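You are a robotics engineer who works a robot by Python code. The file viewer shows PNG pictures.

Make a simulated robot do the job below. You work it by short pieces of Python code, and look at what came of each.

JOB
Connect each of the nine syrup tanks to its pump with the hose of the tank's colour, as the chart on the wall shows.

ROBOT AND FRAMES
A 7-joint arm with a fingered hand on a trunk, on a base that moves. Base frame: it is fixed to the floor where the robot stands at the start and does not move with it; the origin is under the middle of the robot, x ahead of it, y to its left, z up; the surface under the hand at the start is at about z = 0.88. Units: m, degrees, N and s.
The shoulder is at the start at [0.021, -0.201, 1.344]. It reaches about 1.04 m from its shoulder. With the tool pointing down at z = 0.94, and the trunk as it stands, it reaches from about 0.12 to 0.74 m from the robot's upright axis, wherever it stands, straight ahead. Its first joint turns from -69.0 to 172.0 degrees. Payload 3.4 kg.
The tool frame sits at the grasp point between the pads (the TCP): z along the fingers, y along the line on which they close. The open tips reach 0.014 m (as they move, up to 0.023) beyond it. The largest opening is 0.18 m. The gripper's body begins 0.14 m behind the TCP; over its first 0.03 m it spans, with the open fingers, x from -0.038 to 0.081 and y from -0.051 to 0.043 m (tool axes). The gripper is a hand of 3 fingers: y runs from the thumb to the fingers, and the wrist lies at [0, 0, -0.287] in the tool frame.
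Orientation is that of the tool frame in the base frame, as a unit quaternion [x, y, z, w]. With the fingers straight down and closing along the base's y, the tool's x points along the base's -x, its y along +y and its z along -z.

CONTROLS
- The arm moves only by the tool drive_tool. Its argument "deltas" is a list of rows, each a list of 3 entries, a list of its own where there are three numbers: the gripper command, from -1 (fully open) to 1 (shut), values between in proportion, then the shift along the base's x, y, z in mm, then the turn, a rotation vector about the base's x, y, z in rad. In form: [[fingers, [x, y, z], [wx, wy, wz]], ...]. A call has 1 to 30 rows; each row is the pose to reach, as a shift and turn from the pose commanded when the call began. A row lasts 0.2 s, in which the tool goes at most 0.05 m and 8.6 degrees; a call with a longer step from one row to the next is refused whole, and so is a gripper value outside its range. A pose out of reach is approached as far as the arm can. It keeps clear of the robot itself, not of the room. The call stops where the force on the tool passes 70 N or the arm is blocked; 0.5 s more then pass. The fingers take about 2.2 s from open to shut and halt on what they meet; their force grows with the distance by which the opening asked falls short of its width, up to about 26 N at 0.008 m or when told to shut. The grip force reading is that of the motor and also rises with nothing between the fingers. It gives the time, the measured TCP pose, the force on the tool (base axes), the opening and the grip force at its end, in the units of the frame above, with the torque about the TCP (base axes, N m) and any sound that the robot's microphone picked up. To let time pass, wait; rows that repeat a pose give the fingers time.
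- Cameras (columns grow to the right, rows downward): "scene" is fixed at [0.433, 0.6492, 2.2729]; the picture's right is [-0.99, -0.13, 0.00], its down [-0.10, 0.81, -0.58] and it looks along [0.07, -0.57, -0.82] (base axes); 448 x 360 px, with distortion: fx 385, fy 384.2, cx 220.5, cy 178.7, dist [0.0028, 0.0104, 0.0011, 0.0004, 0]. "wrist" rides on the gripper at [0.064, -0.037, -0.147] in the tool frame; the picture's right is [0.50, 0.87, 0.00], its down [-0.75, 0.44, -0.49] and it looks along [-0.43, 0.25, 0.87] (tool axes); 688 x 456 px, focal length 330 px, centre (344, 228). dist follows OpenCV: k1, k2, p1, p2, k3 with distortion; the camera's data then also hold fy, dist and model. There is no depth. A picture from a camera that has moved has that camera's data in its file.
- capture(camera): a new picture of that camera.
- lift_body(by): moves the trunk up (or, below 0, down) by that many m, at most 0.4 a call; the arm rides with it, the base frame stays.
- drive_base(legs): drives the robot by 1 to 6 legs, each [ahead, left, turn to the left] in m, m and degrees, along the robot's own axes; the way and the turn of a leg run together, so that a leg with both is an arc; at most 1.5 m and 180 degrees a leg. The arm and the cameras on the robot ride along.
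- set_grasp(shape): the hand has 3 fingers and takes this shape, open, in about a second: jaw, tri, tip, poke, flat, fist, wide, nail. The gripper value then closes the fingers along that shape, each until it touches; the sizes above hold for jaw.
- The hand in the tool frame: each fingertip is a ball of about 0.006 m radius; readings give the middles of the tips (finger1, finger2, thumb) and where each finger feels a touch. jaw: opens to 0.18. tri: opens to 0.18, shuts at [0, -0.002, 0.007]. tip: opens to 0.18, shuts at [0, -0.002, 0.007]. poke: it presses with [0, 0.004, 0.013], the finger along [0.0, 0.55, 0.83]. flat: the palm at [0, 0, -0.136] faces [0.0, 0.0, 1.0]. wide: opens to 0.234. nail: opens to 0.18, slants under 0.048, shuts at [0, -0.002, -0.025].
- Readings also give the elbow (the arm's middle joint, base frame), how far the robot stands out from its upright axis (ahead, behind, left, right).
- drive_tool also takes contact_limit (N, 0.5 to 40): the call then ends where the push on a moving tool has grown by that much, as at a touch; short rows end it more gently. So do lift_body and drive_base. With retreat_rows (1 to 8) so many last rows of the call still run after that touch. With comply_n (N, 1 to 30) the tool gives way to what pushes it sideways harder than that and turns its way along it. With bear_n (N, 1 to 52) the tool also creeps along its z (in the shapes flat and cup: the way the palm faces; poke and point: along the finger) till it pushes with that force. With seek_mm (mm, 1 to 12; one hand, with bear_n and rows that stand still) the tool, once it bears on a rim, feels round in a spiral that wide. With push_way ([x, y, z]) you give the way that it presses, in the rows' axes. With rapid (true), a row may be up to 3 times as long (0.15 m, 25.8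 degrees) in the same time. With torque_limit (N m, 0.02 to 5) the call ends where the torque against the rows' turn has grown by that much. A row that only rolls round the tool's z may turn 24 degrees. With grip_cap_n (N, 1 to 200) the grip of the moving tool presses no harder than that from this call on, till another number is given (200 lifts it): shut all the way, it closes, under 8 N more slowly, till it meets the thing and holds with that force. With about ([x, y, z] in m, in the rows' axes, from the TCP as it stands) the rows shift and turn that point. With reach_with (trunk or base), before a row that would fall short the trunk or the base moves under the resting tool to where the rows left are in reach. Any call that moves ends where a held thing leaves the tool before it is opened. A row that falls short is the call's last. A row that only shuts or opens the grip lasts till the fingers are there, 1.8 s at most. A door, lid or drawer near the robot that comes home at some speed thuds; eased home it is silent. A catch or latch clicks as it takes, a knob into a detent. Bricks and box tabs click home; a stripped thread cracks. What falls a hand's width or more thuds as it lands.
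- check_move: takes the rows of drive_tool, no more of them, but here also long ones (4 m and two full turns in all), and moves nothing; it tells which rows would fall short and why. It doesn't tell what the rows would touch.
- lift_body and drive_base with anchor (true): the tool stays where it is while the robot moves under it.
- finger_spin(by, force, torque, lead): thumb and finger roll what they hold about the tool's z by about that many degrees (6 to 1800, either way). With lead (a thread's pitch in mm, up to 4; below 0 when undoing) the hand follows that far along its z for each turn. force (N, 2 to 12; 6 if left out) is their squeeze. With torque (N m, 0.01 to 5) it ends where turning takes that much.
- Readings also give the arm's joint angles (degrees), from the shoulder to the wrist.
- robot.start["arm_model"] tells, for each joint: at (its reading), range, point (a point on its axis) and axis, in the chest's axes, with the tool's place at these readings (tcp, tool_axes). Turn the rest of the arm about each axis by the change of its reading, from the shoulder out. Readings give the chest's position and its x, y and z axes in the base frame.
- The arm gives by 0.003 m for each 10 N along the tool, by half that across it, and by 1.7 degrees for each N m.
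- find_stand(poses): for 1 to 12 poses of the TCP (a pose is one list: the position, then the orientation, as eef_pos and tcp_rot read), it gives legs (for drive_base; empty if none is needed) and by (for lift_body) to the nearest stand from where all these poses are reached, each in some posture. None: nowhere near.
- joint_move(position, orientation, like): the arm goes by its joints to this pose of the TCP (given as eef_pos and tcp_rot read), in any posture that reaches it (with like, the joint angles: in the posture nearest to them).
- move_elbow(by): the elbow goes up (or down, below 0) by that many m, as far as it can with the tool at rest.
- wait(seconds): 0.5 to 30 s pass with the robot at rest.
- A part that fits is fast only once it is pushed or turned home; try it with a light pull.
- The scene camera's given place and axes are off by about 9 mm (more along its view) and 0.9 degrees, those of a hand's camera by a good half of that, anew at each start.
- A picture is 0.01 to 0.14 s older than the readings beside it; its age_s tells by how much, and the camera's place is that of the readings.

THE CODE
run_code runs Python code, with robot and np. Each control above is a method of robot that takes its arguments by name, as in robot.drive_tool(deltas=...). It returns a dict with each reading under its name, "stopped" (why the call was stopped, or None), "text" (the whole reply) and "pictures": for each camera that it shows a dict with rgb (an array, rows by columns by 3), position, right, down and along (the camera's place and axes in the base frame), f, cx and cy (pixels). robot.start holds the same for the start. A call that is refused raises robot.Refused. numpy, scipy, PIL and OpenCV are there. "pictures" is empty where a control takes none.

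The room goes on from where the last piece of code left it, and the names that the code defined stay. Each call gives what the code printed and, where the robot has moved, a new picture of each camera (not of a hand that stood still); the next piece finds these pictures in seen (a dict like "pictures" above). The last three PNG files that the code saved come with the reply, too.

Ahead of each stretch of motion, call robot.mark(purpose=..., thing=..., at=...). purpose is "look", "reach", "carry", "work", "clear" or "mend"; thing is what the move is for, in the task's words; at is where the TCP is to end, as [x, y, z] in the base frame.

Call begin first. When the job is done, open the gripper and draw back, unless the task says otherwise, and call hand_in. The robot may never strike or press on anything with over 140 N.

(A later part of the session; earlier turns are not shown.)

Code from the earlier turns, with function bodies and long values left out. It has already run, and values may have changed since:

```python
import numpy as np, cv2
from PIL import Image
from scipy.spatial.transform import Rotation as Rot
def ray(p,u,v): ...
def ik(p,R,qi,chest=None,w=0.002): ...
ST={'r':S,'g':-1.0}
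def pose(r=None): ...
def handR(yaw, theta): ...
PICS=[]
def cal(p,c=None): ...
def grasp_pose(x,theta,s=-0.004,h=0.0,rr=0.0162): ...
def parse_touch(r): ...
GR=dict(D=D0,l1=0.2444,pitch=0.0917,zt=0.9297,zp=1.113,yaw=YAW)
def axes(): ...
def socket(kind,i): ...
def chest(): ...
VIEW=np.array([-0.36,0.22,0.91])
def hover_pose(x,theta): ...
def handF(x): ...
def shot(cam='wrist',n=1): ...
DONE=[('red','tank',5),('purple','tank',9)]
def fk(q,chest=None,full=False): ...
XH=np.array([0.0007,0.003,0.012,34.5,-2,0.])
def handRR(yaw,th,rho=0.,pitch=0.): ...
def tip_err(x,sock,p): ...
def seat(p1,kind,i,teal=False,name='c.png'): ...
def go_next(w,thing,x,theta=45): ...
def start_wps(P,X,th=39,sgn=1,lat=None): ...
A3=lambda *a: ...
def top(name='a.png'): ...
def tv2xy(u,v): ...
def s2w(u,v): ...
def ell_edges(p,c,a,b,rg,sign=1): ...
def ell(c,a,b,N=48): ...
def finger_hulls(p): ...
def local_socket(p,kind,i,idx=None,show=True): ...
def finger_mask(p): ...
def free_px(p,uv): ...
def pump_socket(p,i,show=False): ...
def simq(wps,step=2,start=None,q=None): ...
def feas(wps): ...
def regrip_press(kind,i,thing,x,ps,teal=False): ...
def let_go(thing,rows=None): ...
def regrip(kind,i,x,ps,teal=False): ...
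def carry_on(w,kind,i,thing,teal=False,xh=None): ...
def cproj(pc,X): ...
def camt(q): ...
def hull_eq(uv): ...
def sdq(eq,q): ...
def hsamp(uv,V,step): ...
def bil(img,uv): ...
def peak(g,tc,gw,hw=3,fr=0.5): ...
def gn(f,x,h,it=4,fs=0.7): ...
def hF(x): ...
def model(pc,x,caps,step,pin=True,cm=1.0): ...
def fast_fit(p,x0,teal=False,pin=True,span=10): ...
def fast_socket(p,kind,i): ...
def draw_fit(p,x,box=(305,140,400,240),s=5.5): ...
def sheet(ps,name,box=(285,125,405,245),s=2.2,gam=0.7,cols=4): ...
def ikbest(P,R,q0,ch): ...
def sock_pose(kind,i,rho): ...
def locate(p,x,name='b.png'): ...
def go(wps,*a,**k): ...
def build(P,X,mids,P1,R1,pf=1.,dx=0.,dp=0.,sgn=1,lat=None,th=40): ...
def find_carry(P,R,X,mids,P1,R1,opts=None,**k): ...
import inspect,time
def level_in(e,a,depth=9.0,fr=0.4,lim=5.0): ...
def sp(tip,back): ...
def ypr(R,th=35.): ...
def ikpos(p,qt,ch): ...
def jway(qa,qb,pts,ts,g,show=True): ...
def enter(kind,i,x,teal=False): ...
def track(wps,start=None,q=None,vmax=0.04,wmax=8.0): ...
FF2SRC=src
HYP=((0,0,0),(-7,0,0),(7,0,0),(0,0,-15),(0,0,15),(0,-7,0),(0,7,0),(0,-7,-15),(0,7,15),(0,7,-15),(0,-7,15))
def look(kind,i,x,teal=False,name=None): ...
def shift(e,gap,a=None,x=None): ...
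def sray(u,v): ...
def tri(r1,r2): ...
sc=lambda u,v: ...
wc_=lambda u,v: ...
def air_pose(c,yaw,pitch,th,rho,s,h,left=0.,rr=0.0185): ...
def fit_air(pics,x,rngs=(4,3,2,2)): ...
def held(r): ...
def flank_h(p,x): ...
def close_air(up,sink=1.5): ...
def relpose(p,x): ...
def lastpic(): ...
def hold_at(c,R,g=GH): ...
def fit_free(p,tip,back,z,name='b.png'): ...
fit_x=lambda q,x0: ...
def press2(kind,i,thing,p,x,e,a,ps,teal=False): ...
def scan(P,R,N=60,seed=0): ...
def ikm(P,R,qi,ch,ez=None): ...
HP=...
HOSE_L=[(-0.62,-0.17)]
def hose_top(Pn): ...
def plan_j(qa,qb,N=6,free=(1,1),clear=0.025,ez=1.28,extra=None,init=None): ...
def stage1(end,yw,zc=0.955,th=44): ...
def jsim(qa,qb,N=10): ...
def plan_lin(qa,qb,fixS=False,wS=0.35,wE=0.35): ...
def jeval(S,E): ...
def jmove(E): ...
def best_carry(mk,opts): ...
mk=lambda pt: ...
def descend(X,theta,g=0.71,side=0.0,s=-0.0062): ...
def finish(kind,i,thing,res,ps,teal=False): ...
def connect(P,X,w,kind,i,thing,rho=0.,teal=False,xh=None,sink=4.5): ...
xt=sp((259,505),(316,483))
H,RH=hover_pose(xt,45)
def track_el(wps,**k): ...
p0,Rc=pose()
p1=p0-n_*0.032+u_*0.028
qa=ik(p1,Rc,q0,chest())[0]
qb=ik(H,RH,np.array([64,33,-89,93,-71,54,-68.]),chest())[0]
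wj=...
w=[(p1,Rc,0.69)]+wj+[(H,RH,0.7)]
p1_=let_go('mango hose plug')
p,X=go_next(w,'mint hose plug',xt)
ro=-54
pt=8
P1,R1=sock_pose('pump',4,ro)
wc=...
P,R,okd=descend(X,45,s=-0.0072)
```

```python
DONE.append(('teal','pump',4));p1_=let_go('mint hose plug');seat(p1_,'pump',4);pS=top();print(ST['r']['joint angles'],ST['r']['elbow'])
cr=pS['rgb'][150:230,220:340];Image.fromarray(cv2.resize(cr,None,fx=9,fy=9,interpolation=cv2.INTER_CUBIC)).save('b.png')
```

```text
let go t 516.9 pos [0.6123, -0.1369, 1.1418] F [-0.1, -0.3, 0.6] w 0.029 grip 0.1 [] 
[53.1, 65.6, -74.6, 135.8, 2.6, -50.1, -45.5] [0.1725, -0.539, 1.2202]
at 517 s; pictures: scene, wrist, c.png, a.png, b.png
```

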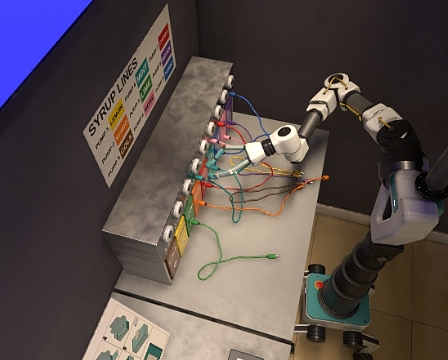

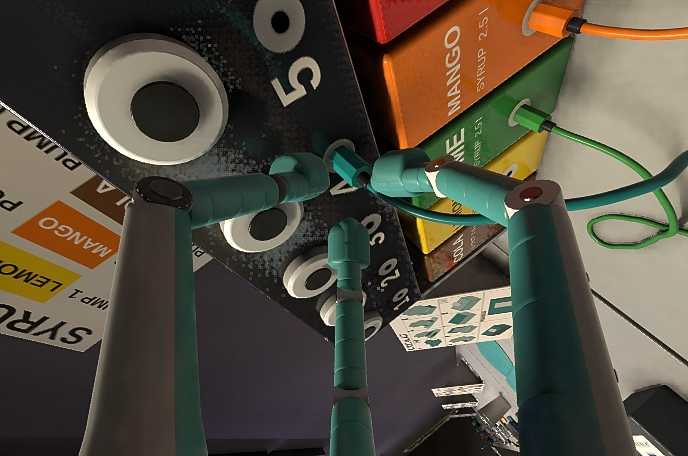

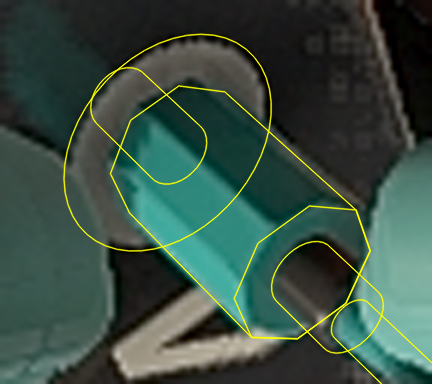

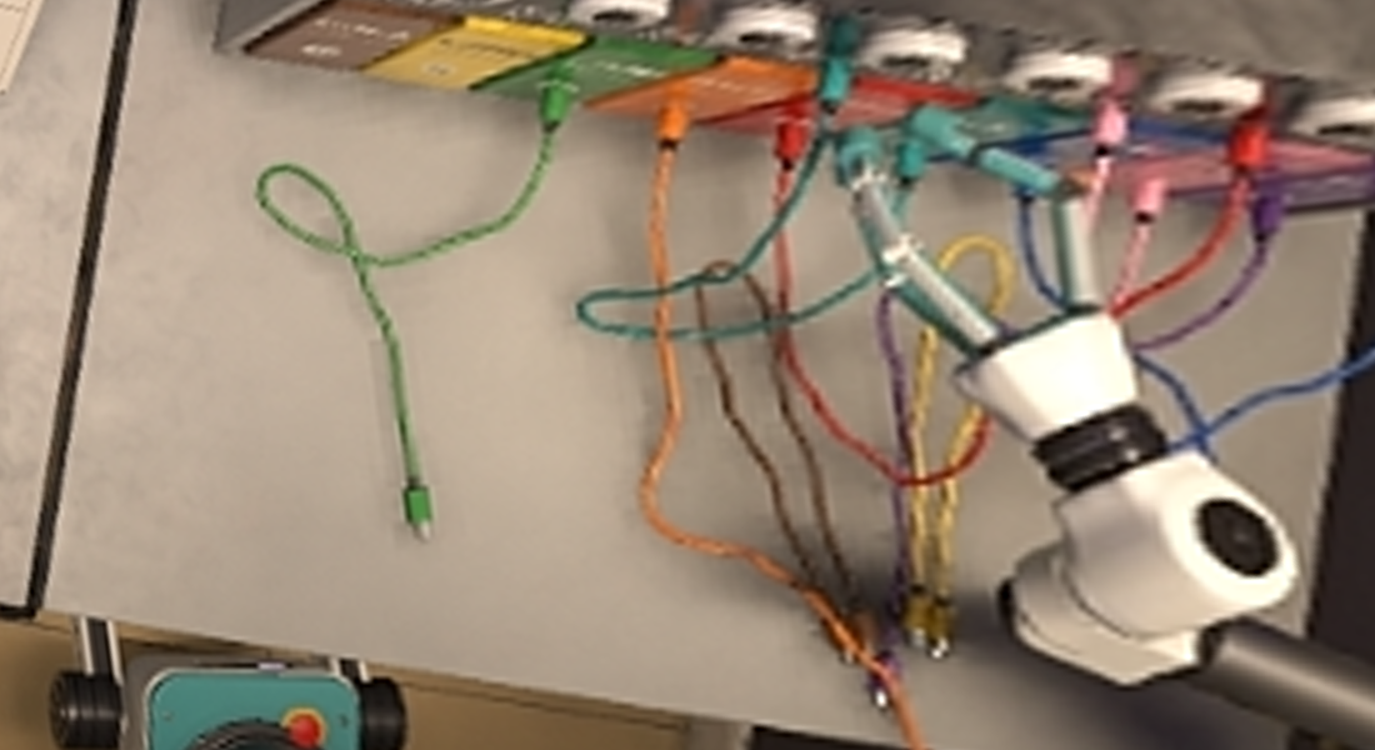

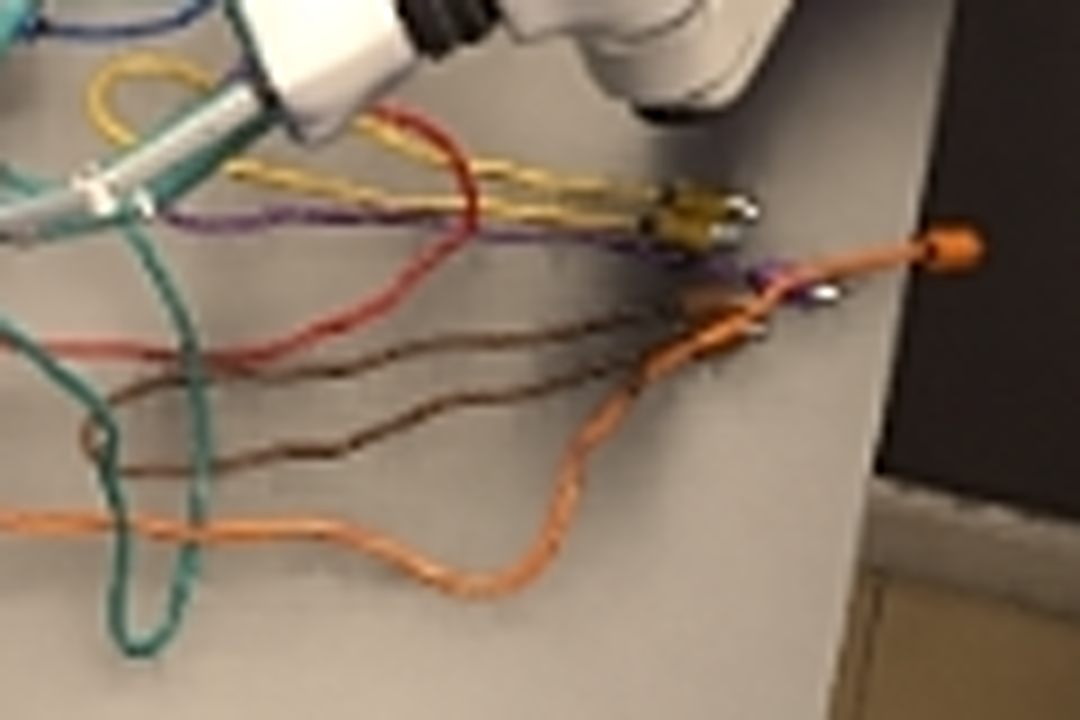

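```python
HOSE_L[:]=[(-0.62,0.0)];xg=sp((421,538),(413,482));H,RH=hover_pose(xg,45);q0=np.array(ST['r']['joint angles'])
for ez in (1.25,1.32,1.4):
    a1=ikm(H,RH,np.array([80,30,-100,90,120,-70,50.]),chest(),ez);print(a1[0].round(0),round(a1[1]),a1[2].round(2))
qh=ikm(H+[0,0,0.03],RH,np.array([80,30,-100,90,120,-70,50.]),chest(),1.34)[0]
wj=plan_j(q0,qh,free=(0.4,1),ez=1.31)
w=wj+[(H+[0,0,0.03],RH,0.7),(H,RH,0.7)];Q=track_el(w);print(len(Q))
```

```text
[  80.    4.  -97.   74.  122. -101.   64.] 14 [ 0.4  -0.2   1.25]
[  92.   -1. -116.   72.  139.  -90.   54.] 22 [ 0.41 -0.17  1.32]
[ 103.  -15. -142.   67.  166.  -83.   37.] -2 [ 0.39 -0.09  1.38]
[ 0.593 -0.066  1.148] ypr [ -9. -72. -30.] [ 69.  59. -78. 137.  35. -56. -29.] clear 0.013 el [ 0.23 -0.52  1.25]
[ 0.564 -0.019  1.144] ypr [-13. -76. -53.] [ 80.  51. -80. 134.  58. -64. -15.] clear 0.023 el [ 0.28 -0.48  1.29]
[0.53  0.014 1.117] ypr [-42. -56. -72.] [ 87.  43. -82. 128.  77. -72.   0.] clear 0.025 el [ 0.33 -0.44  1.31]
[0.493 0.037 1.079] ypr [-122.   14.  -70.] [ 90.  33. -85. 118.  93. -78.  14.] clear 0.128 el [ 0.36 -0.39  1.33]
[0.454 0.052 1.039] ypr [-147.   26.  -49.] [ 92.  23. -92. 105. 108. -84.  28.] clear 0.134 el [ 0.39 -0.32  1.34]
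[0.418 0.062 1.001] ypr [-158.   17.  -27.] [  94.   11. -102.   90.  123.  -88.   42.] clear 0.096 el [ 0.4  -0.25  1.35]
err 0.000 dq [3. 3. 1. 5. 9. 5. 6.] margin 5 q2 5..66 elbow z min 1.20 end [ 0.39 -0.21  1.2 ] wrist-rack 0.113 [  71.    5.  -84.   75.  111. -109.   68.] every row is in reach
27
at 517 s; pictures: scene, wrist
```

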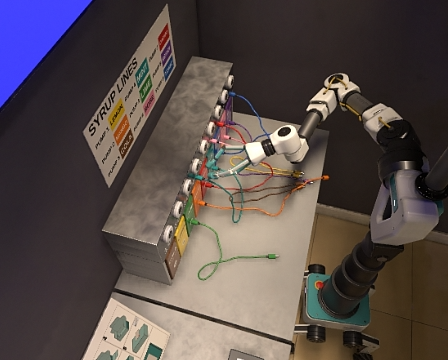

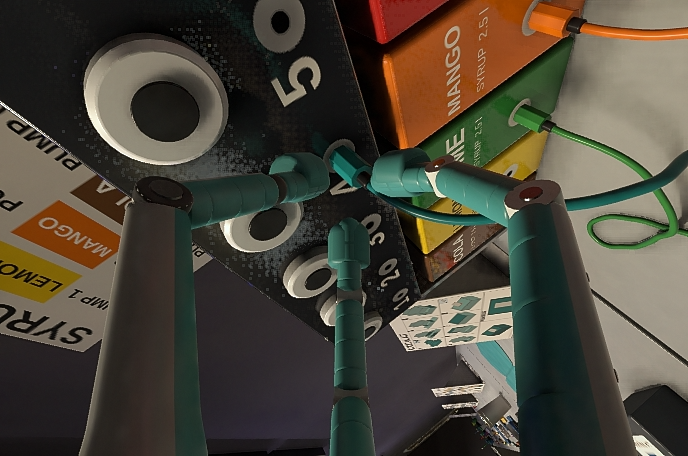

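```python
def slerp(Ra,Rb,t): return Rot.from_rotvec(Rot.from_matrix(Rb@Ra.T).as_rotvec()*t).as_matrix()@Ra
w=[(A3(0.594,-0.122,1.166),slerp(pose()[1],wj[0][1],0.45),0.7),(wj[0][0]+[-0.012,0,0.018],wj[0][1],0.7)]+wj[1:]+[(H+[0,0,0.03],RH,0.7),(H,RH,0.7)];Q=track_el(w)
if feas(w)[0]: p,X=go_next([None]+w,'lime hose plug',xg)
```

```text
err 0.000 dq [ 4.  4.  1.  5. 11.  4.  6.] margin 4 q2 5..66 elbow z min 1.20 end [ 0.39 -0.21  1.2 ] wrist-rack 0.113 [  71.    5.  -84.   75.  111. -109.   68.] every row is in reach
go t 522.8 pos [0.3862, 0.0689, 0.9382] F [0.1, 0.7, -0.2] w 0.0284 grip 0.1 [] 
[77.7, 5.0, -93.7, 75.5, 119.3, -102.7, 65.6] [0.3979, -0.2032, 1.2391]
plug [  0.3599   0.046  191.7419] moved [-3.1 -1.6  3.8] rms 0.79 frac 0.72
at 523 s; pictures: scene, wrist, b.png
```

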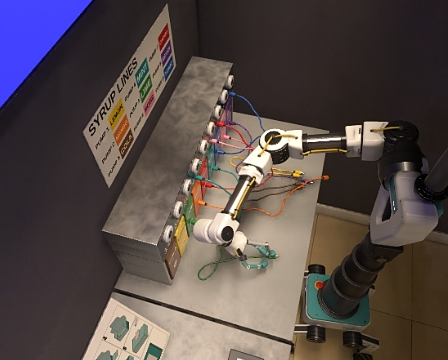

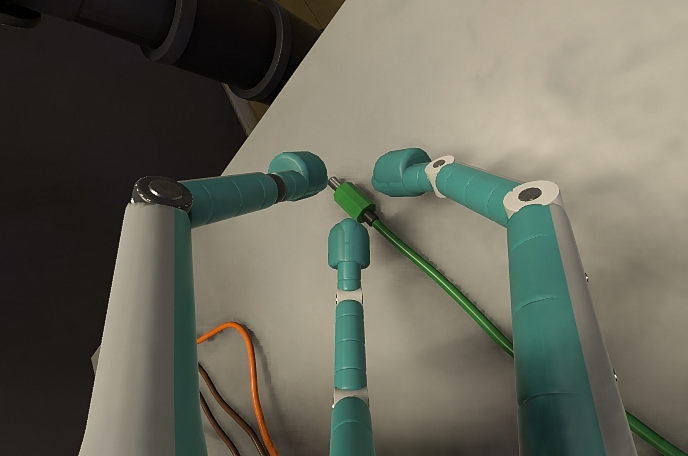

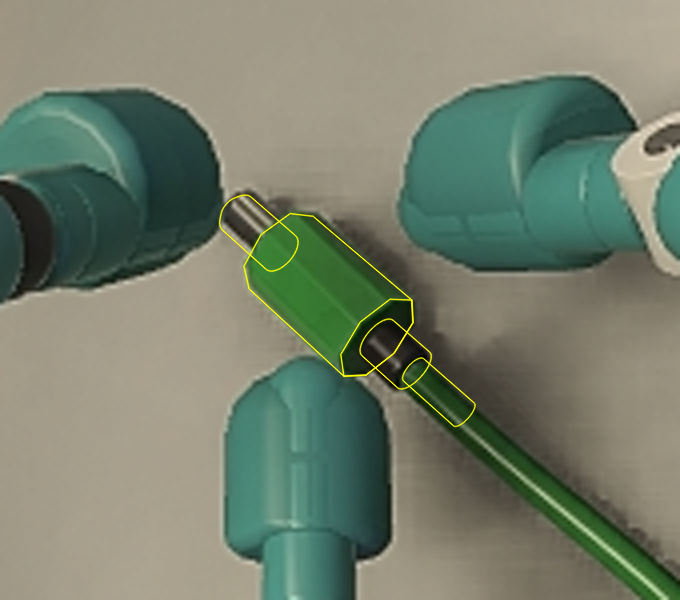

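```python
X[2]=190.3;P,R=grasp_pose(X,45,s=-0.0072);ws={}
for ro in (40,48):
  P1,R1=sock_pose('pump',5,ro)
  for pt in (-8,0,8):
    wc=build(P,X,[(0.37,0.015,0.99,222,ro*0.2,pt*0.6),(0.42,-0.05,1.07,258,ro*0.45,pt),(0.49,-0.13,1.125,298,ro*0.7,pt*0.8),(0.565,-0.18,1.135,335,ro*0.92,pt*0.25)],P1,R1,sgn=1,th=40);print(ro,pt,end=' ');track_el([(P,R,0.7)]+wc);ws[ro,pt]=wc
```

```text
40 -8 err 0.000 dq [ 4.  3.  6.  4. 11.  7.  8.] margin 0 q2 -1..24 elbow z min 1.22 end [ 0.34 -0.34  1.49] wrist-rack 0.116 [ 122.   24. -145.  132.   41.  -91.  -78.] every row is in reach
40 0 err 0.000 dq [ 5.  4.  6.  5. 11.  7.  9.] margin 0 q2 -8..22 elbow z min 1.22 end [ 0.34 -0.33  1.5 ] wrist-rack 0.116 [ 123.   22. -147.  132.   42.  -90.  -76.] every row is in reach
40 8 err 0.000 dq [ 6.  9.  9.  6. 13.  7. 11.] margin 0 q2 -18..22 elbow z min 1.22 end [ 0.34 -0.33  1.5 ] wrist-rack 0.116 [ 123.   22. -147.  132.   42.  -90.  -76.] every row is in reach
48 -8 err 0.000 dq [ 4.  3.  6.  4. 11.  7.  9.] margin 0 q2 -1..18 elbow z min 1.22 end [ 0.36 -0.3   1.49] wrist-rack 0.116 [ 121.   18. -147.  130.   44.  -94.  -80.] every row is in reach
48 0 err 0.000 dq [ 5.  5.  6.  5. 12.  7.  9.] margin 0 q2 -9..18 elbow z min 1.22 end [ 0.36 -0.3   1.49] wrist-rack 0.116 [ 121.   18. -147.  130.   44.  -94.  -80.] every row is in reach
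48 8 err 0.000 dq [ 6.  9.  9.  6. 13.  7. 11.] margin 0 q2 -19..18 elbow z min 1.22 end [ 0.36 -0.3   1.49] wrist-rack 0.116 [ 121.   18. -147.  130.   44.  -94.  -80.] every row is in reach
at 523 s; pictures: scene, wrist
```

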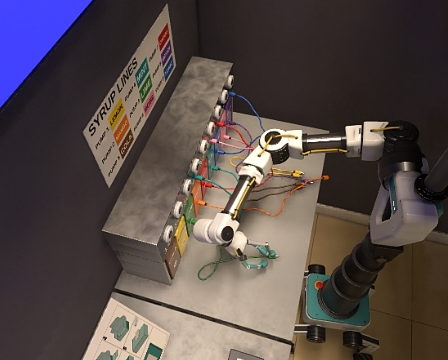

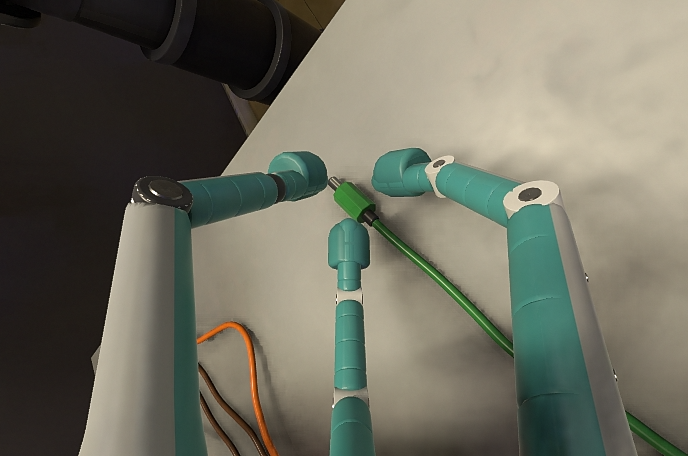

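```python
ro=48;P1,R1=sock_pose('pump',5,ro);mids=[(0.37,0.015,0.99,222,ro*0.2,1),(0.42,-0.05,1.07,258,ro*0.45,2),(0.49,-0.13,1.125,298,ro*0.7,1),(0.565,-0.18,1.135,335,ro*0.92,0)]
wc=find_carry(P,R,X,mids,P1,R1,sgn=1,th=40)
if wc is not None:
    P,R,okd=descend(X,45,s=-0.0072)
    if okd: ok,x,ps=connect(P,X,wc,'pump',5,'lime hose plug',rho=ro,sink=5)
```

```text
feasible 1 0 17 rows
25 rows; ik err 0.000; wrist-rack 0.131; elbow-wall 0.445; wrist-wall 0.706; elbow-rack 0.263; joint margin 0 end q [ 121.   18. -147.  130.   44.  -94.  -80.]
over t 524.2 pos [0.3677, 0.0463, 0.9014] F [-0.5, 0.0, -0.4] w 0.0265 grip 0.0 [] 
touch t 525.6 pos [0.3667, 0.0476, 0.8994] F [-0.5, -0.9, 1.5] w 0.0261 grip 0.0 ['touch: [[0.0137, 0.0124, 0.0156], [-0.0143, 0.012, 0.0135], -]'] STOP: stopped in row 5: the force on the tool changed by as much as was asked; the commanded pose now lies on the ro
   off (mm, along/side/up) [-0.5 -0.3  1.9] tip heights [0.0093, 0.0093, 0.0291]
close t 526.9 pos [0.3651, 0.0469, 0.8945] F [0.4, 0.2, 2.5] w 0.0214 grip 11.3 ['mean force: [0.11, -0.15, 3.36]', 'touch: [[0.0075, 0.0036, 0.0066], [-0.0092, 0.0046, 0.0058], [0.0, -0.0102, 0.0082]]'] 
   tips [[12.2, 4.5, 5.8], [-12.7, 4.8, 6.3], [0.4, -13.0, 4.7]] D 17.6
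go t 530.8 pos [0.6203, -0.1956, 1.1253] F [0.8, 0.1, 0.3] w 0.0188 grip 10.6 ['touch: [[0.0085, 0.0075, 0.0056], [-0.0094, 0.0063, 0.0065], [-0.0011, -0.0054, 0.0093]]'] 
   tips [[10.7, 6.8, 5.8], [-13.0, 6.1, 5.8], [0.4, -9.9, 5.0]] D 16.4
   cmd-meas [-2.1 -0.6  0.4] [121.9, 16.9, -146.4, 129.9, 46.0, -93.8, -79.8]
look t 530.8 x [ 1.3  7.7 10.5] [31.7 -5.4  3.5] err [-11.   -0.9  -1.2] [-5.  -3.5] sock [ 0.5 -2.3 -0. ] (28, 59) (119, 0.6) touch [[-3.4, -7.6, 2.7], [-3.7, 10.4, 3.3], [5.6, 2.9, 11.8]]
slide t 533.0 pos [0.6274, -0.1935, 1.1266] F [-0.3, 0.1, 0.4] w 0.0149 grip 11.1 [] STOP: stopped in row 6: the force on the tool changed by as much as was asked; the commanded pose now lies on the ro
   tips [[7.3, 4.2, 4.4], [-9.6, -3.1, 3.9], [-0.5, -3.2, 1.5]] D 3.8
   travel depth -4.2
NOT HELD
NOT DONE
at 534 s; pictures: scene, wrist, a.png
```

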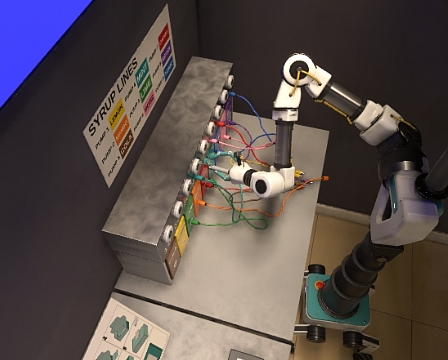

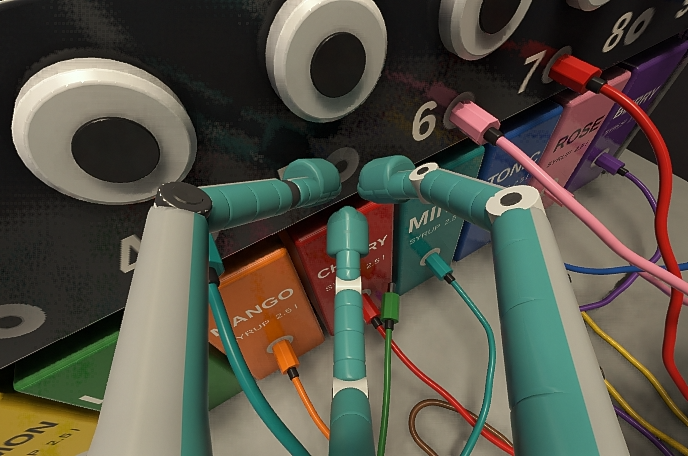

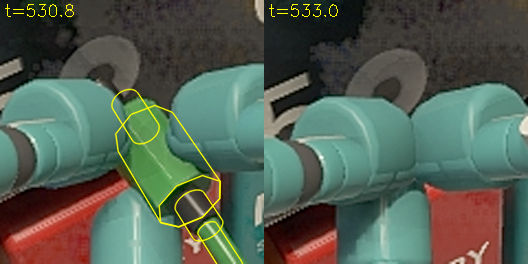

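```python
q=ps[0];ims=[draw_fit(q,None,s=6),draw_fit(q,q['xraw'],s=6)];print(q['xraw'].round(4))
for th,yw in ((33,-6),(40,-10),(30,-12)):
    x=fast_fit2(q,np.r_[0,0.003,0.012,th,yw,0],hyp=((0,0,0),(0,0,15),(0,0,-15),(0,0,22)),sy=5);print('%.3f'%q['score'],(x[:3]*1000).round(1),x[3:].round(1),q['fit'],[v.round(1) for v in tip_err(x,socket('pump',5),q)])
Image.fromarray(np.hstack(ims+[draw_fit(q,q['xraw'],s=6)])).save('a.png')
pW=shot(n=2);Image.fromarray(cv2.resize(pW['rgb'][250:456,320:520],None,fx=4,fy=4,interpolation=cv2.INTER_CUBIC)).save('b.png');pS=top('c.png')
```

```text
[ 0.0008  0.008   0.0117 31.718  -5.4452  3.4651]
1.894 [ 1.3  7.9 10. ] [30.4 -4.7  5.3] (126, 0.62) [array([-11. ,  -2. ,  -3.5]), array([-4.2, -4.9])]
1.935 [ 0.6  4.8 12.8] [ 45.  -11.5  29.1] (117, 0.66) [array([-7.7, -4.5,  4.2]), array([-11. ,   9.5])]
1.820 [ 0.6  8.3 11.5] [ 28.5 -10.9  28.6] (116, 0.73) [array([-10.5,  -4.2,  -5.5]), array([-10.5,  -6.6])]
at 534 s; pictures: a.png, b.png, c.png
```

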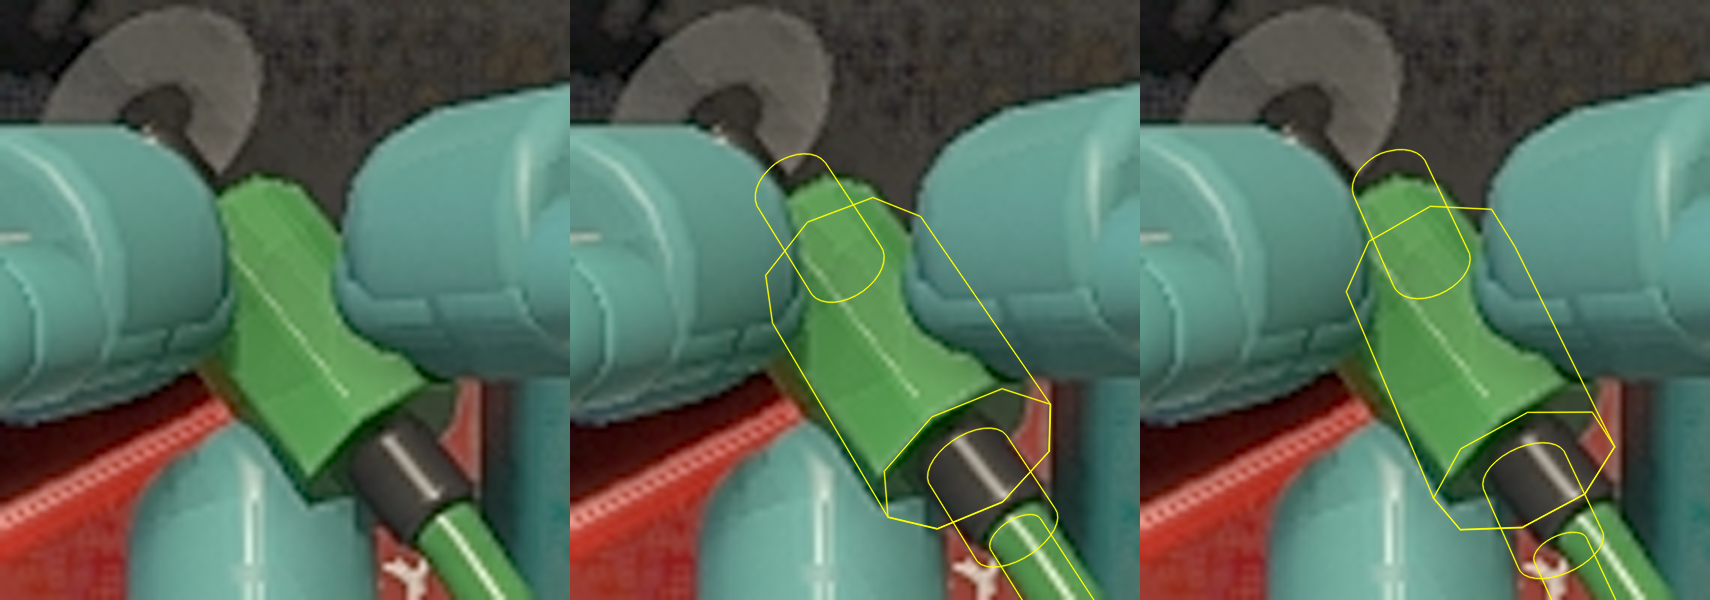

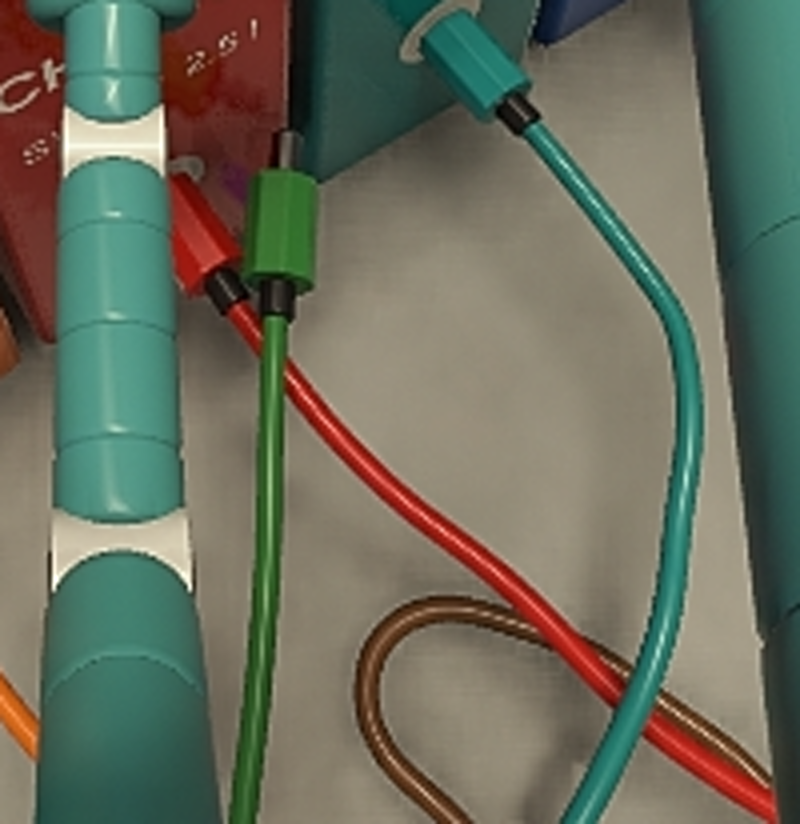

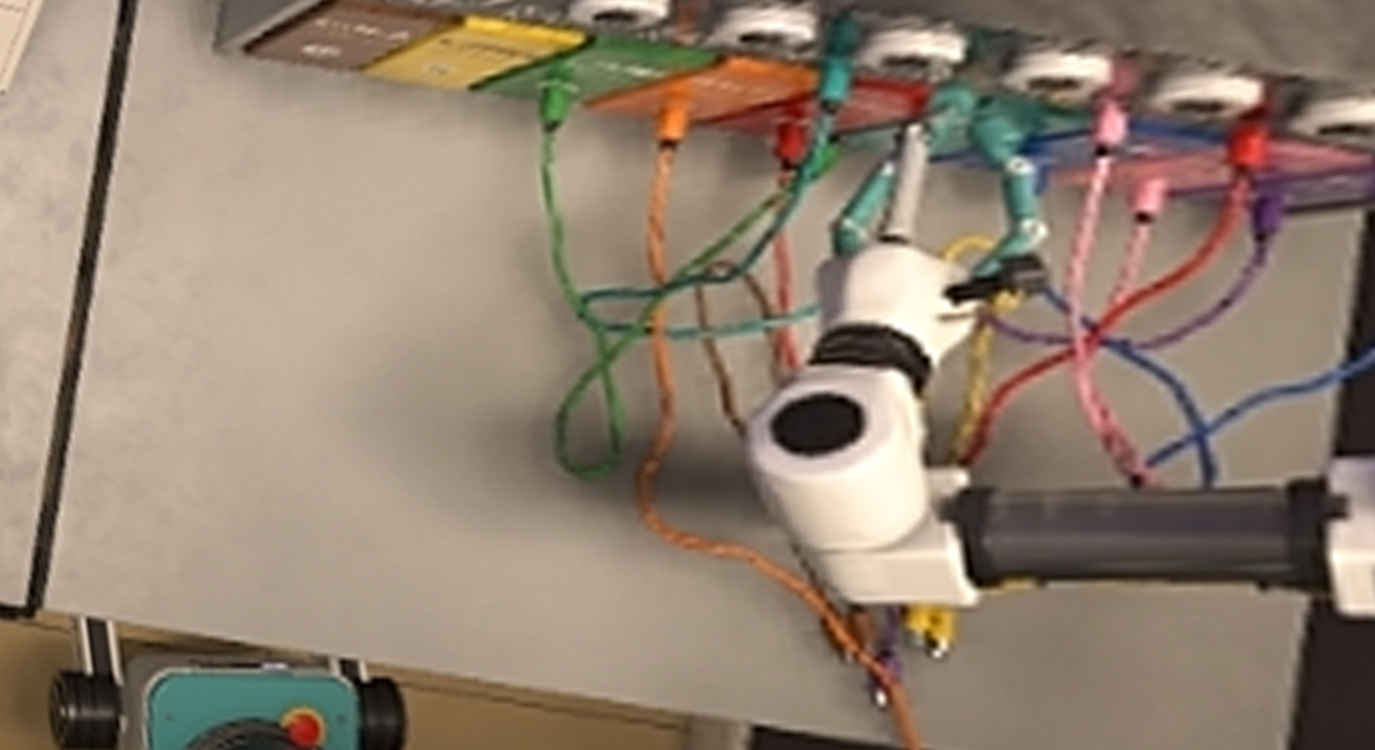

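```python
cr=pS['rgb'][160:240,185:275];Image.fromarray(cv2.resize(cr,None,fx=11,fy=11,interpolation=cv2.INTER_CUBIC)).save('a.png')
pc=cal(pW);wq=lambda u,v:ray(pc,320+u/4-0.375,250+v/4-0.375)
for z in (0.94,0.96,0.98):
    f=lambda r:r[0]+r[1]*(z-r[0][2])/r[1][2]
    t_,b_,h_=f(wq(288,132)),f(wq(277,316)),f(wq(243,820));print(z,t_.round(3),b_.round(3),h_.round(3),'len %.1f'%(np.linalg.norm(t_-b_)*1000),'face gap %.3f'%(GR['D']-t_@axes()[0]),'width %.1f'%(np.linalg.norm(f(wq(248,230))-f(wq(316,230)))*1000))
```

```text
0.94 [ 0.653 -0.248  0.94 ] [ 0.618 -0.213  0.94 ] [ 0.548 -0.141  0.94 ] len 49.3 face gap 0.003 width 16.8
0.96 [ 0.645 -0.241  0.96 ] [ 0.612 -0.208  0.96 ] [ 0.547 -0.14   0.96 ] len 46.1 face gap 0.011 width 15.7
0.98 [ 0.637 -0.233  0.98 ] [ 0.607 -0.203  0.98 ] [ 0.546 -0.14   0.98 ] len 43.0 face gap 0.020 width 14.7
at 534 s; pictures: a.png
```

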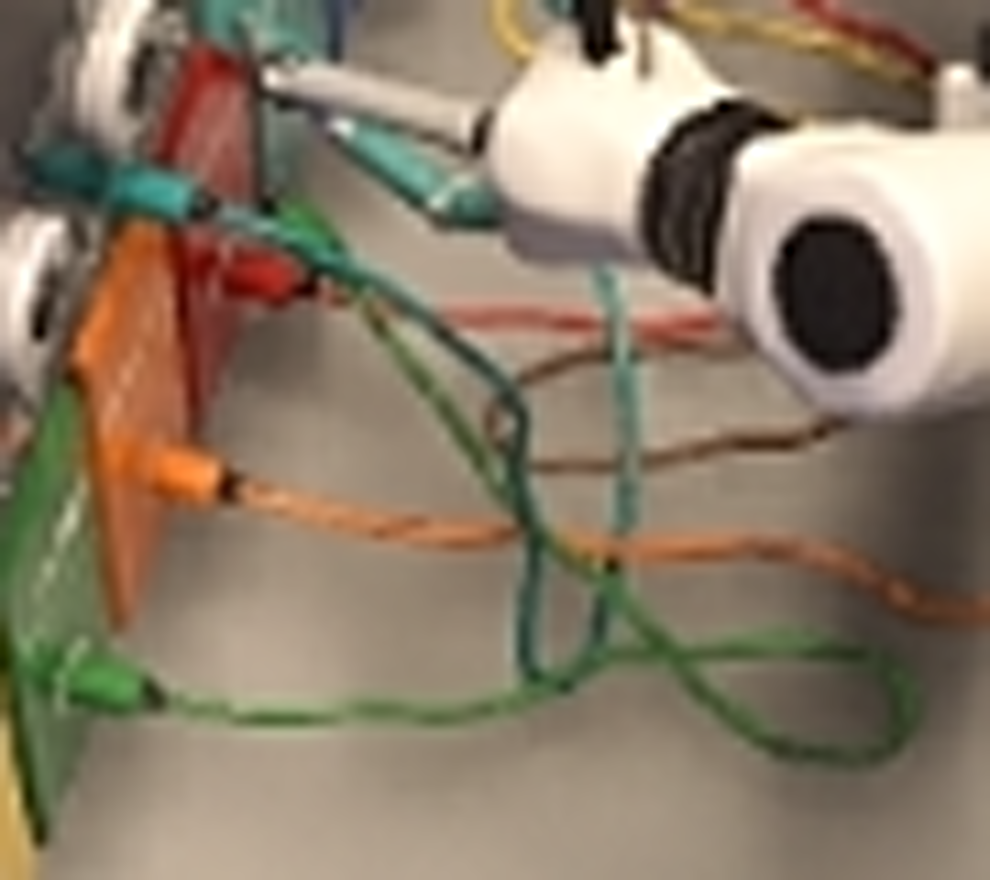

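```python
src=FF2SRC.replace("def fast_fit2(","def fit_wide(")
a_=src.index("    p['score']=max(");head,tail=src[:a_],src[a_:]
tail_lines=tail.split('\n');print(tail_lines[0]);body=tail_lines[1:]
i_end=[k for k,s_ in enumerate(body) if s_.startswith("    p['edges']=e")][0]
ref='\n'.join(['    '+s_ for s_ in body[1:i_end]])
new=head+"""    sig=np.array([0.0008,0.003,0.003,8,sy,10]);best.sort(key=lambda a:-a[0]);cands=[]
    for s0,x in best:
        if all(abs(x[3]-c[3])>5 or abs(x[4]-c[4])>5 for c in cands): cands.append(x)
        if len(cands)==3: break
"""+body[0]+"""
    outs=[]
    for x in cands:
        xs=x.copy()
"""+ref+"""
        Pm,nm,qm,_=model(pc,x,caps,1.0,False,1.5);vv=bil(gx,(qm-o)[None])[0]*nm[:,0:1]+bil(gy,(qm-o)[None])[0]*nm[:,1:2]
        outs.append(((np.minimum((vv*vv).sum(1),16)**0.25).mean()*(ok.mean())**0.5/(0.8*float(np.sqrt(np.mean(r[:-6]**2)))+0.6)**0.5,x,e,ok,r))
    p['alts']=[(round(c[0],2),c[1][3:5].round(0).tolist()) for c in outs];_,x,e,ok,r=max(outs,key=lambda c:c[0])
"""+'\n'.join(body[i_end:])
exec(new)
WIDE=[(dt,yw,ro) for dt in (-13,-6.5,0,6.5,13,19) for yw in (-7,0,7) for ro in (0,22)]
test=[q for q in PICS if 'xraw' in q and q.get('cam')=='wrist' and 'x' in q][-22:];ims=[]
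for q in test:
    xo_=q['x'].copy();q2=dict(q);t0=time.time();x=fit_wide(q2,np.r_[XH[:3],35,0,0],teal=(500<q['r']['time']<516),hyp=WIDE,span=9,sy=4)
    print(q['r']['time'],'old',(xo_[:3]*1000).round(1),xo_[3:5].round(0),'new',(x[:3]*1000).round(1),x[3:5].round(0),q2['fit'],q2['alts'],round(time.time()-t0,2))
    if q is ps[0]: Image.fromarray(draw_fit(q2,q2['xraw'],s=6)).save('a.png')
```

```text
p['score']=max(b[0] for b in best);x=max(best,key=lambda a:a[0])[1];xs=x.copy();sig=np.array([0.0008,0.003,0.003,8,sy,10])
384.0 old [-0.3  5.3  9.7] [34.  2.] new [ 0.6  5.4 11.2] [32. 11.] (156, 0.47) [(np.float64(1.52), [32.0, 11.0]), (np.float64(1.56), [34.0, 11.0]), (np.float64(1.62), [32.0, 11.0])] 0.54
384.0 old [ 0.5  5.4 11.3] [33. 10.] new [ 0.6  5.4 11.1] [32. 11.] (157, 0.48) [(np.float64(1.52), [33.0, 11.0]), (np.float64(1.63), [32.0, 11.0]), (np.float64(1.6), [34.0, 10.0])] 0.45
391.6 old [ 0.5  6.7 12.5] [25. 12.] new [ 0.8  5.6 13. ] [30.  9.] (135, 0.48) [(np.float64(1.75), [29.0, 9.0]), (np.float64(1.76), [30.0, 9.0]), (np.float64(1.75), [29.0, 9.0])] 0.41
431.2 old [-0.1  1.6 14.4] [32.  8.] new [-0.1  1.6 14.3] [32.  8.] (130, 0.35) [(np.float64(1.78), [32.0, 8.0]), (np.float64(1.76), [32.0, 8.0]), (np.float64(1.76), [32.0, 8.0])] 0.43
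432.9 old [ 0.6  4.5 13.2] [30. 10.] new [ 0.5  4.6 13.3] [30. 10.] (172, 0.44) [(np.float64(1.81), [30.0, 10.0]), (np.float64(1.81), [29.0, 10.0]), (np.float64(1.81), [30.0, 10.0])] 0.4
435.3 old [ 0.2  4.  14.8] [32.  9.] new [ 0.4  3.8 14.6] [32.  9.] (136, 0.38) [(np.float64(1.68), [32.0, 9.0]), (np.float64(1.7), [32.0, 9.0]), (np.float64(1.68), [32.0, 9.0])] 0.43
437.0 old [ 1.2  4.6 14. ] [32.  7.] new [ 1.2  4.6 14.1] [32.  7.] (137, 0.4) [(np.float64(1.66), [32.0, 7.0]), (np.float64(1.65), [32.0, 7.0]), (np.float64(1.54), [33.0, 9.0])] 0.44
438.2 old [-0.1  6.9 15.1] [31.  8.] new [ 1.4  5.2 12.6] [35.  6.] (136, 0.39) [(np.float64(1.58), [35.0, 6.0]), (np.float64(1.52), [31.0, 9.0]), (np.float64(1.51), [30.0, 9.0])] 0.45
441.0 old [ 1.3 -1.8  3.2] [31.  6.] new [ 1.3 -1.8  3.1] [31.  6.] (150, 0.34) [(np.float64(1.29), [22.0, 6.0]), (np.float64(1.76), [31.0, 6.0]), (np.float64(1.74), [31.0, 6.0])] 0.43
443.1 old [2.  1.9 2. ] [32.  5.] new [1.8 2.  2.3] [32.  5.] (127, 0.37) [(np.float64(1.5), [30.0, 5.0]), (np.float64(1.58), [32.0, 5.0]), (np.float64(1.59), [32.0, 5.0])] 0.42
445.2 old [1.  3.1 9. ] [33.  6.] new [0.9 3.1 9. ] [33.  6.] (145, 0.33) [(np.float64(1.76), [33.0, 6.0]), (np.float64(1.76), [33.0, 6.0]), (np.float64(1.47), [30.0, 9.0])] 0.47
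449.1 old [-0.5  3.  17.4] [33. -3.] new [-0.2  3.9 19.5] [25.  8.] (6, 0.42) [(np.float64(0.69), [25.0, 8.0]), (np.float64(0.36), [24.0, -6.0]), (np.float64(0.59), [26.0, 1.0])] 0.33
484.2 old [ 0.7  2.1 13.5] [34.  2.] new [ 0.7  2.4 13.5] [32.  3.] (162, 0.41) [(np.float64(1.91), [32.0, 3.0]), (np.float64(1.79), [38.0, 3.0]), (np.float64(1.79), [37.0, 5.0])] 0.46
486.8 old [ 0.9  1.5 13.4] [33.  2.] new [ 0.9  1.4 13.3] [33.  2.] (161, 0.48) [(np.float64(1.73), [32.0, 2.0]), (np.float64(1.73), [33.0, 2.0]), (np.float64(1.57), [33.0, 3.0])] 0.46
490.0 old [ 1.7  2.4 14.7] [35. -0.] new [ 1.6  2.5 14.7] [35. -0.] (127, 0.57) [(np.float64(1.61), [35.0, -0.0]), (np.float64(1.62), [35.0, -0.0]), (np.float64(1.42), [22.0, 2.0])] 0.39
504.6 old [-1.   1.9 12.5] [37.  5.] new [ 0.5  1.9 11.4] [34.  2.] (137, 0.42) [(np.float64(1.67), [34.0, 2.0]), (np.float64(1.6), [36.0, 5.0]), (np.float64(1.52), [34.0, 5.0])] 0.45
506.0 old [-0.5  1.7 12.3] [37.  4.] new [ 0.6  2.6 11.3] [32.  3.] (141, 0.43) [(np.float64(1.67), [36.0, 5.0]), (np.float64(1.73), [32.0, 3.0]), (np.float64(1.6), [33.0, 6.0])] 0.47
507.5 old [ 0.7  3.7 12. ] [33.  3.] new [-0.3  3.2 12.7] [37.  5.] (133, 0.49) [(np.float64(1.72), [37.0, 5.0]), (np.float64(1.68), [33.0, 3.0]), (np.float64(1.69), [37.0, 5.0])] 0.45
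508.3 old [ 1.   3.3 11.6] [34.  3.] new [ 0.9  3.2 11.5] [34.  3.] (147, 0.42) [(np.float64(1.66), [37.0, 6.0]), (np.float64(1.67), [37.0, 6.0]), (np.float64(1.7), [34.0, 3.0])] 0.45
510.9 old [ 0.6  3.8 12.5] [33.  2.] new [ 0.6  3.7 12.6] [34.  2.] (139, 0.43) [(np.float64(1.66), [34.0, 2.0]), (np.float64(1.64), [34.0, 2.0]), (np.float64(1.65), [33.0, 2.0])] 0.46
514.3 old [ 0.6  2.2 13.2] [39.  1.] new [-0.   1.  13.1] [44.  2.] (105, 0.43) [(np.float64(1.45), [39.0, 1.0]), (np.float64(1.54), [44.0, 2.0]), (np.float64(1.47), [41.0, 1.0])] 0.43
530.8 old [ 1.3  7.7 10.5] [32. -5.] new [ 0.5  4.6 12.8] [47. -8.] (148, 0.51) [(np.float64(1.62), [47.0, -8.0]), (np.float64(1.63), [47.0, -8.0]), (np.float64(1.31), [33.0, -6.0])] 0.42
at 534 s; pictures: a.png
```

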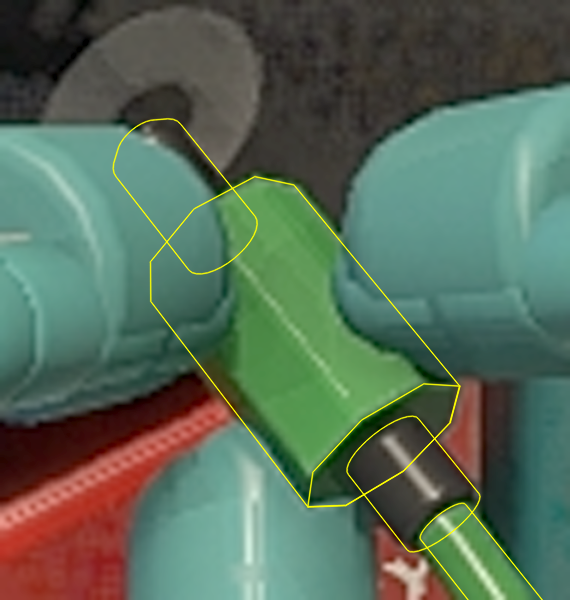

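```python
def look(kind,i,x,teal=False,name=None):
    p=shot();sk=fast_socket(p,kind,i)
    if x is XH or x is None: x=fit_wide(p,np.r_[XH[:3],35,0,0],teal,hyp=WIDE,span=9,sy=4)
    else:
        x0=np.r_[x[:3],np.clip(x[3],22,52),np.clip(x[4],-12,12),0];x=fit_wide(p,x0,teal,hyp=HYP,span=9,sy=3.5)
    e,a=tip_err(x,sk,p);p['x']=x
    t=parse_touch(p['r']);F0=handF(np.r_[x[:5],0]);h=[None if b is None else ((np.array(b)-x[:3])@F0*1000).round(1).tolist() for b in t]
    print('look t',p['r']['time'],'x',(x[:3]*1000).round(1),x[3:].round(1),'err',e.round(1),a.round(1),'sock',((sk-socket(kind,i))@np.stack([*axes(),[0,0,1]],1)*1000).round(1),p['ring'],p['fit'],'touch',h)
    if name: Image.fromarray(draw_fit(p,p['xraw'],s=7)).save(name)
    return p,sk,x,e,a
s11=lambda u,v:sray(185+u/11-0.45,160+v/11-0.45)
wl=[wq(277,316),wq(272,430),wq(268,550),wq(258,680),wq(243,820)]
for uv in ((375,305),(410,365),(440,410),(470,450),(500,490)):
    o,d=s11(*uv);best=None
    for k in range(len(wl)-1):
        for t in np.linspace(0,1,21):
            dd=wl[k][1]*(1-t)+wl[k+1][1]*t;a_,er=tri((wl[k][0],dd/np.linalg.norm(dd)),(o,d))
            if best is None or er<best[1]: best=(a_,er)
    print(uv,best[0].round(4),round(best[1],4))
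print(tri(wq(283,225),s11(305,222)))
```

```text
(375, 305) [ 0.6074 -0.2026  0.9395] 0.0001
(410, 365) [ 0.5915 -0.1871  0.9246] 0.0003
(440, 410) [ 0.5788 -0.1742  0.9159] 0.0002
(470, 450) [ 0.5653 -0.16    0.9131] 0.0003
(500, 490) [ 0.5514 -0.1443  0.913 ] 0.0001
(array([ 0.6325, -0.2279,  0.9453]), np.float64(0.0073659581805858194))
at 534 s; pictures: none, as the robot has not moved
```

```python
cH=A3(0.572,-0.167,0.917);Rg=handR(42,68);Pg=cH-Rg@np.array([0,0,0.0]);H=Pg-Rg@VIEW*0.045;p0,Rc=pose();print(H)
w=[(p0-axes()[0]*0.03+[0,0.0,-0.003],Rc,0.8),(A3(0.578,-0.195,1.085),handRR(8,46,30),0.78),(A3(0.565,-0.19,1.02),handRR(28,60,10),0.78),(H,Rg,0.78)]
Q=track_el(w)
for q in Q[::2]:
    p_,R_=fk(q,chest());Pn=p_+HP[:,:3]@R_.T;T=np.array([[0.65,-0.12,1.118],[0.6,-0.113,1.105],[0.56,-0.108,1.07],[0.54,-0.103,1.02],[0.53,-0.095,0.97]]);T=np.vstack([T[k]*(1-t)+T[k+1]*t for k in range(4) for t in np.linspace(0,1,6)])
    print(p_.round(3),'teal %.3f'%(np.linalg.norm(Pn[:,None]-T,axis=2)-HP[:,3:]).min(),'rack %.3f'%(GR['D']-Pn@axes()[0]-HP[:,3]).min())
```

```text
[ 0.5783 -0.1832  0.9587]
err 0.000 dq [ 2.  6.  1.  6. 14.  9. 15.] margin 0 q2 21..52 elbow z min 1.44 end [ 0.28 -0.46  1.44] wrist-rack 0.155 [ 119.   46. -147.  119.   77.  -30. -147.] every row is in reach
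[ 0.625 -0.19   1.131] teal 0.018 rack 0.012
[ 0.59  -0.19   1.118] teal 0.035 rack 0.047
[ 0.579 -0.195  1.088] teal 0.050 rack 0.058
[ 0.57  -0.194  1.057] teal 0.047 rack 0.068
[ 0.565 -0.19   1.02 ] teal 0.041 rack 0.072
[ 0.574 -0.185  0.972] teal 0.049 rack 0.033
at 534 s; pictures: scene, wrist
```

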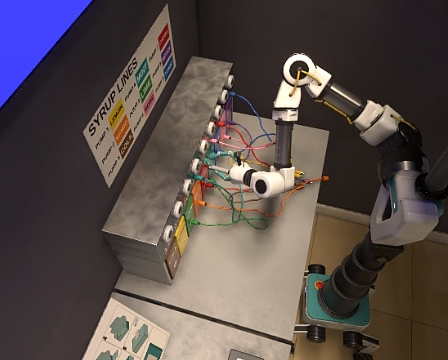

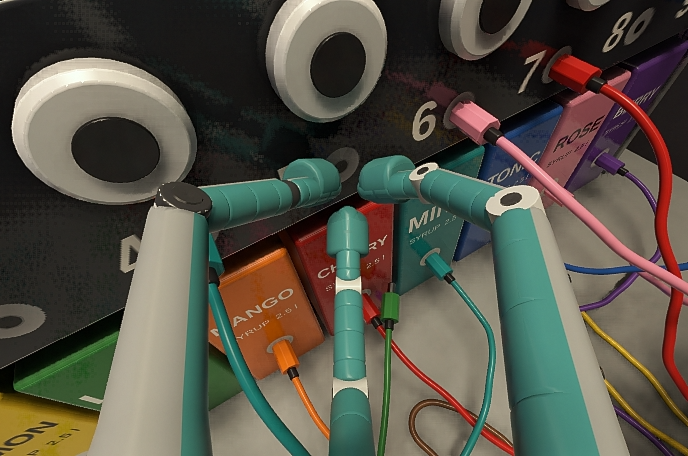

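```python
Rg=handR(42,62);Pg=cH.copy();H=Pg-Rg@VIEW*0.045
w=[(p0-axes()[0]*0.03+[0,0.0,-0.003],Rc,0.8),(A3(0.578,-0.195,1.085),handRR(8,45,30),0.78),(A3(0.565,-0.19,1.02),handRR(28,56,10),0.78),(H,Rg,0.78)]
robot.mark(purpose='mend',thing='lime hose',at=Pg.tolist());r=go(w);print(r['joint angles']);p=shot(n=2)
Image.fromarray(cv2.resize(p['rgb'][60:330,230:560],None,fx=3,fy=3,interpolation=cv2.INTER_CUBIC)).save('a.png')
```

```text
go t 536.4 pos [0.5769, -0.1843, 0.9576] F [0.5, -0.3, -0.2] w 0.0187 grip 0.1 [] 
[103.7, 59.8, -126.1, 123.1, 66.3, -40.3, -149.5]
at 536 s; pictures: scene, wrist, a.png
```

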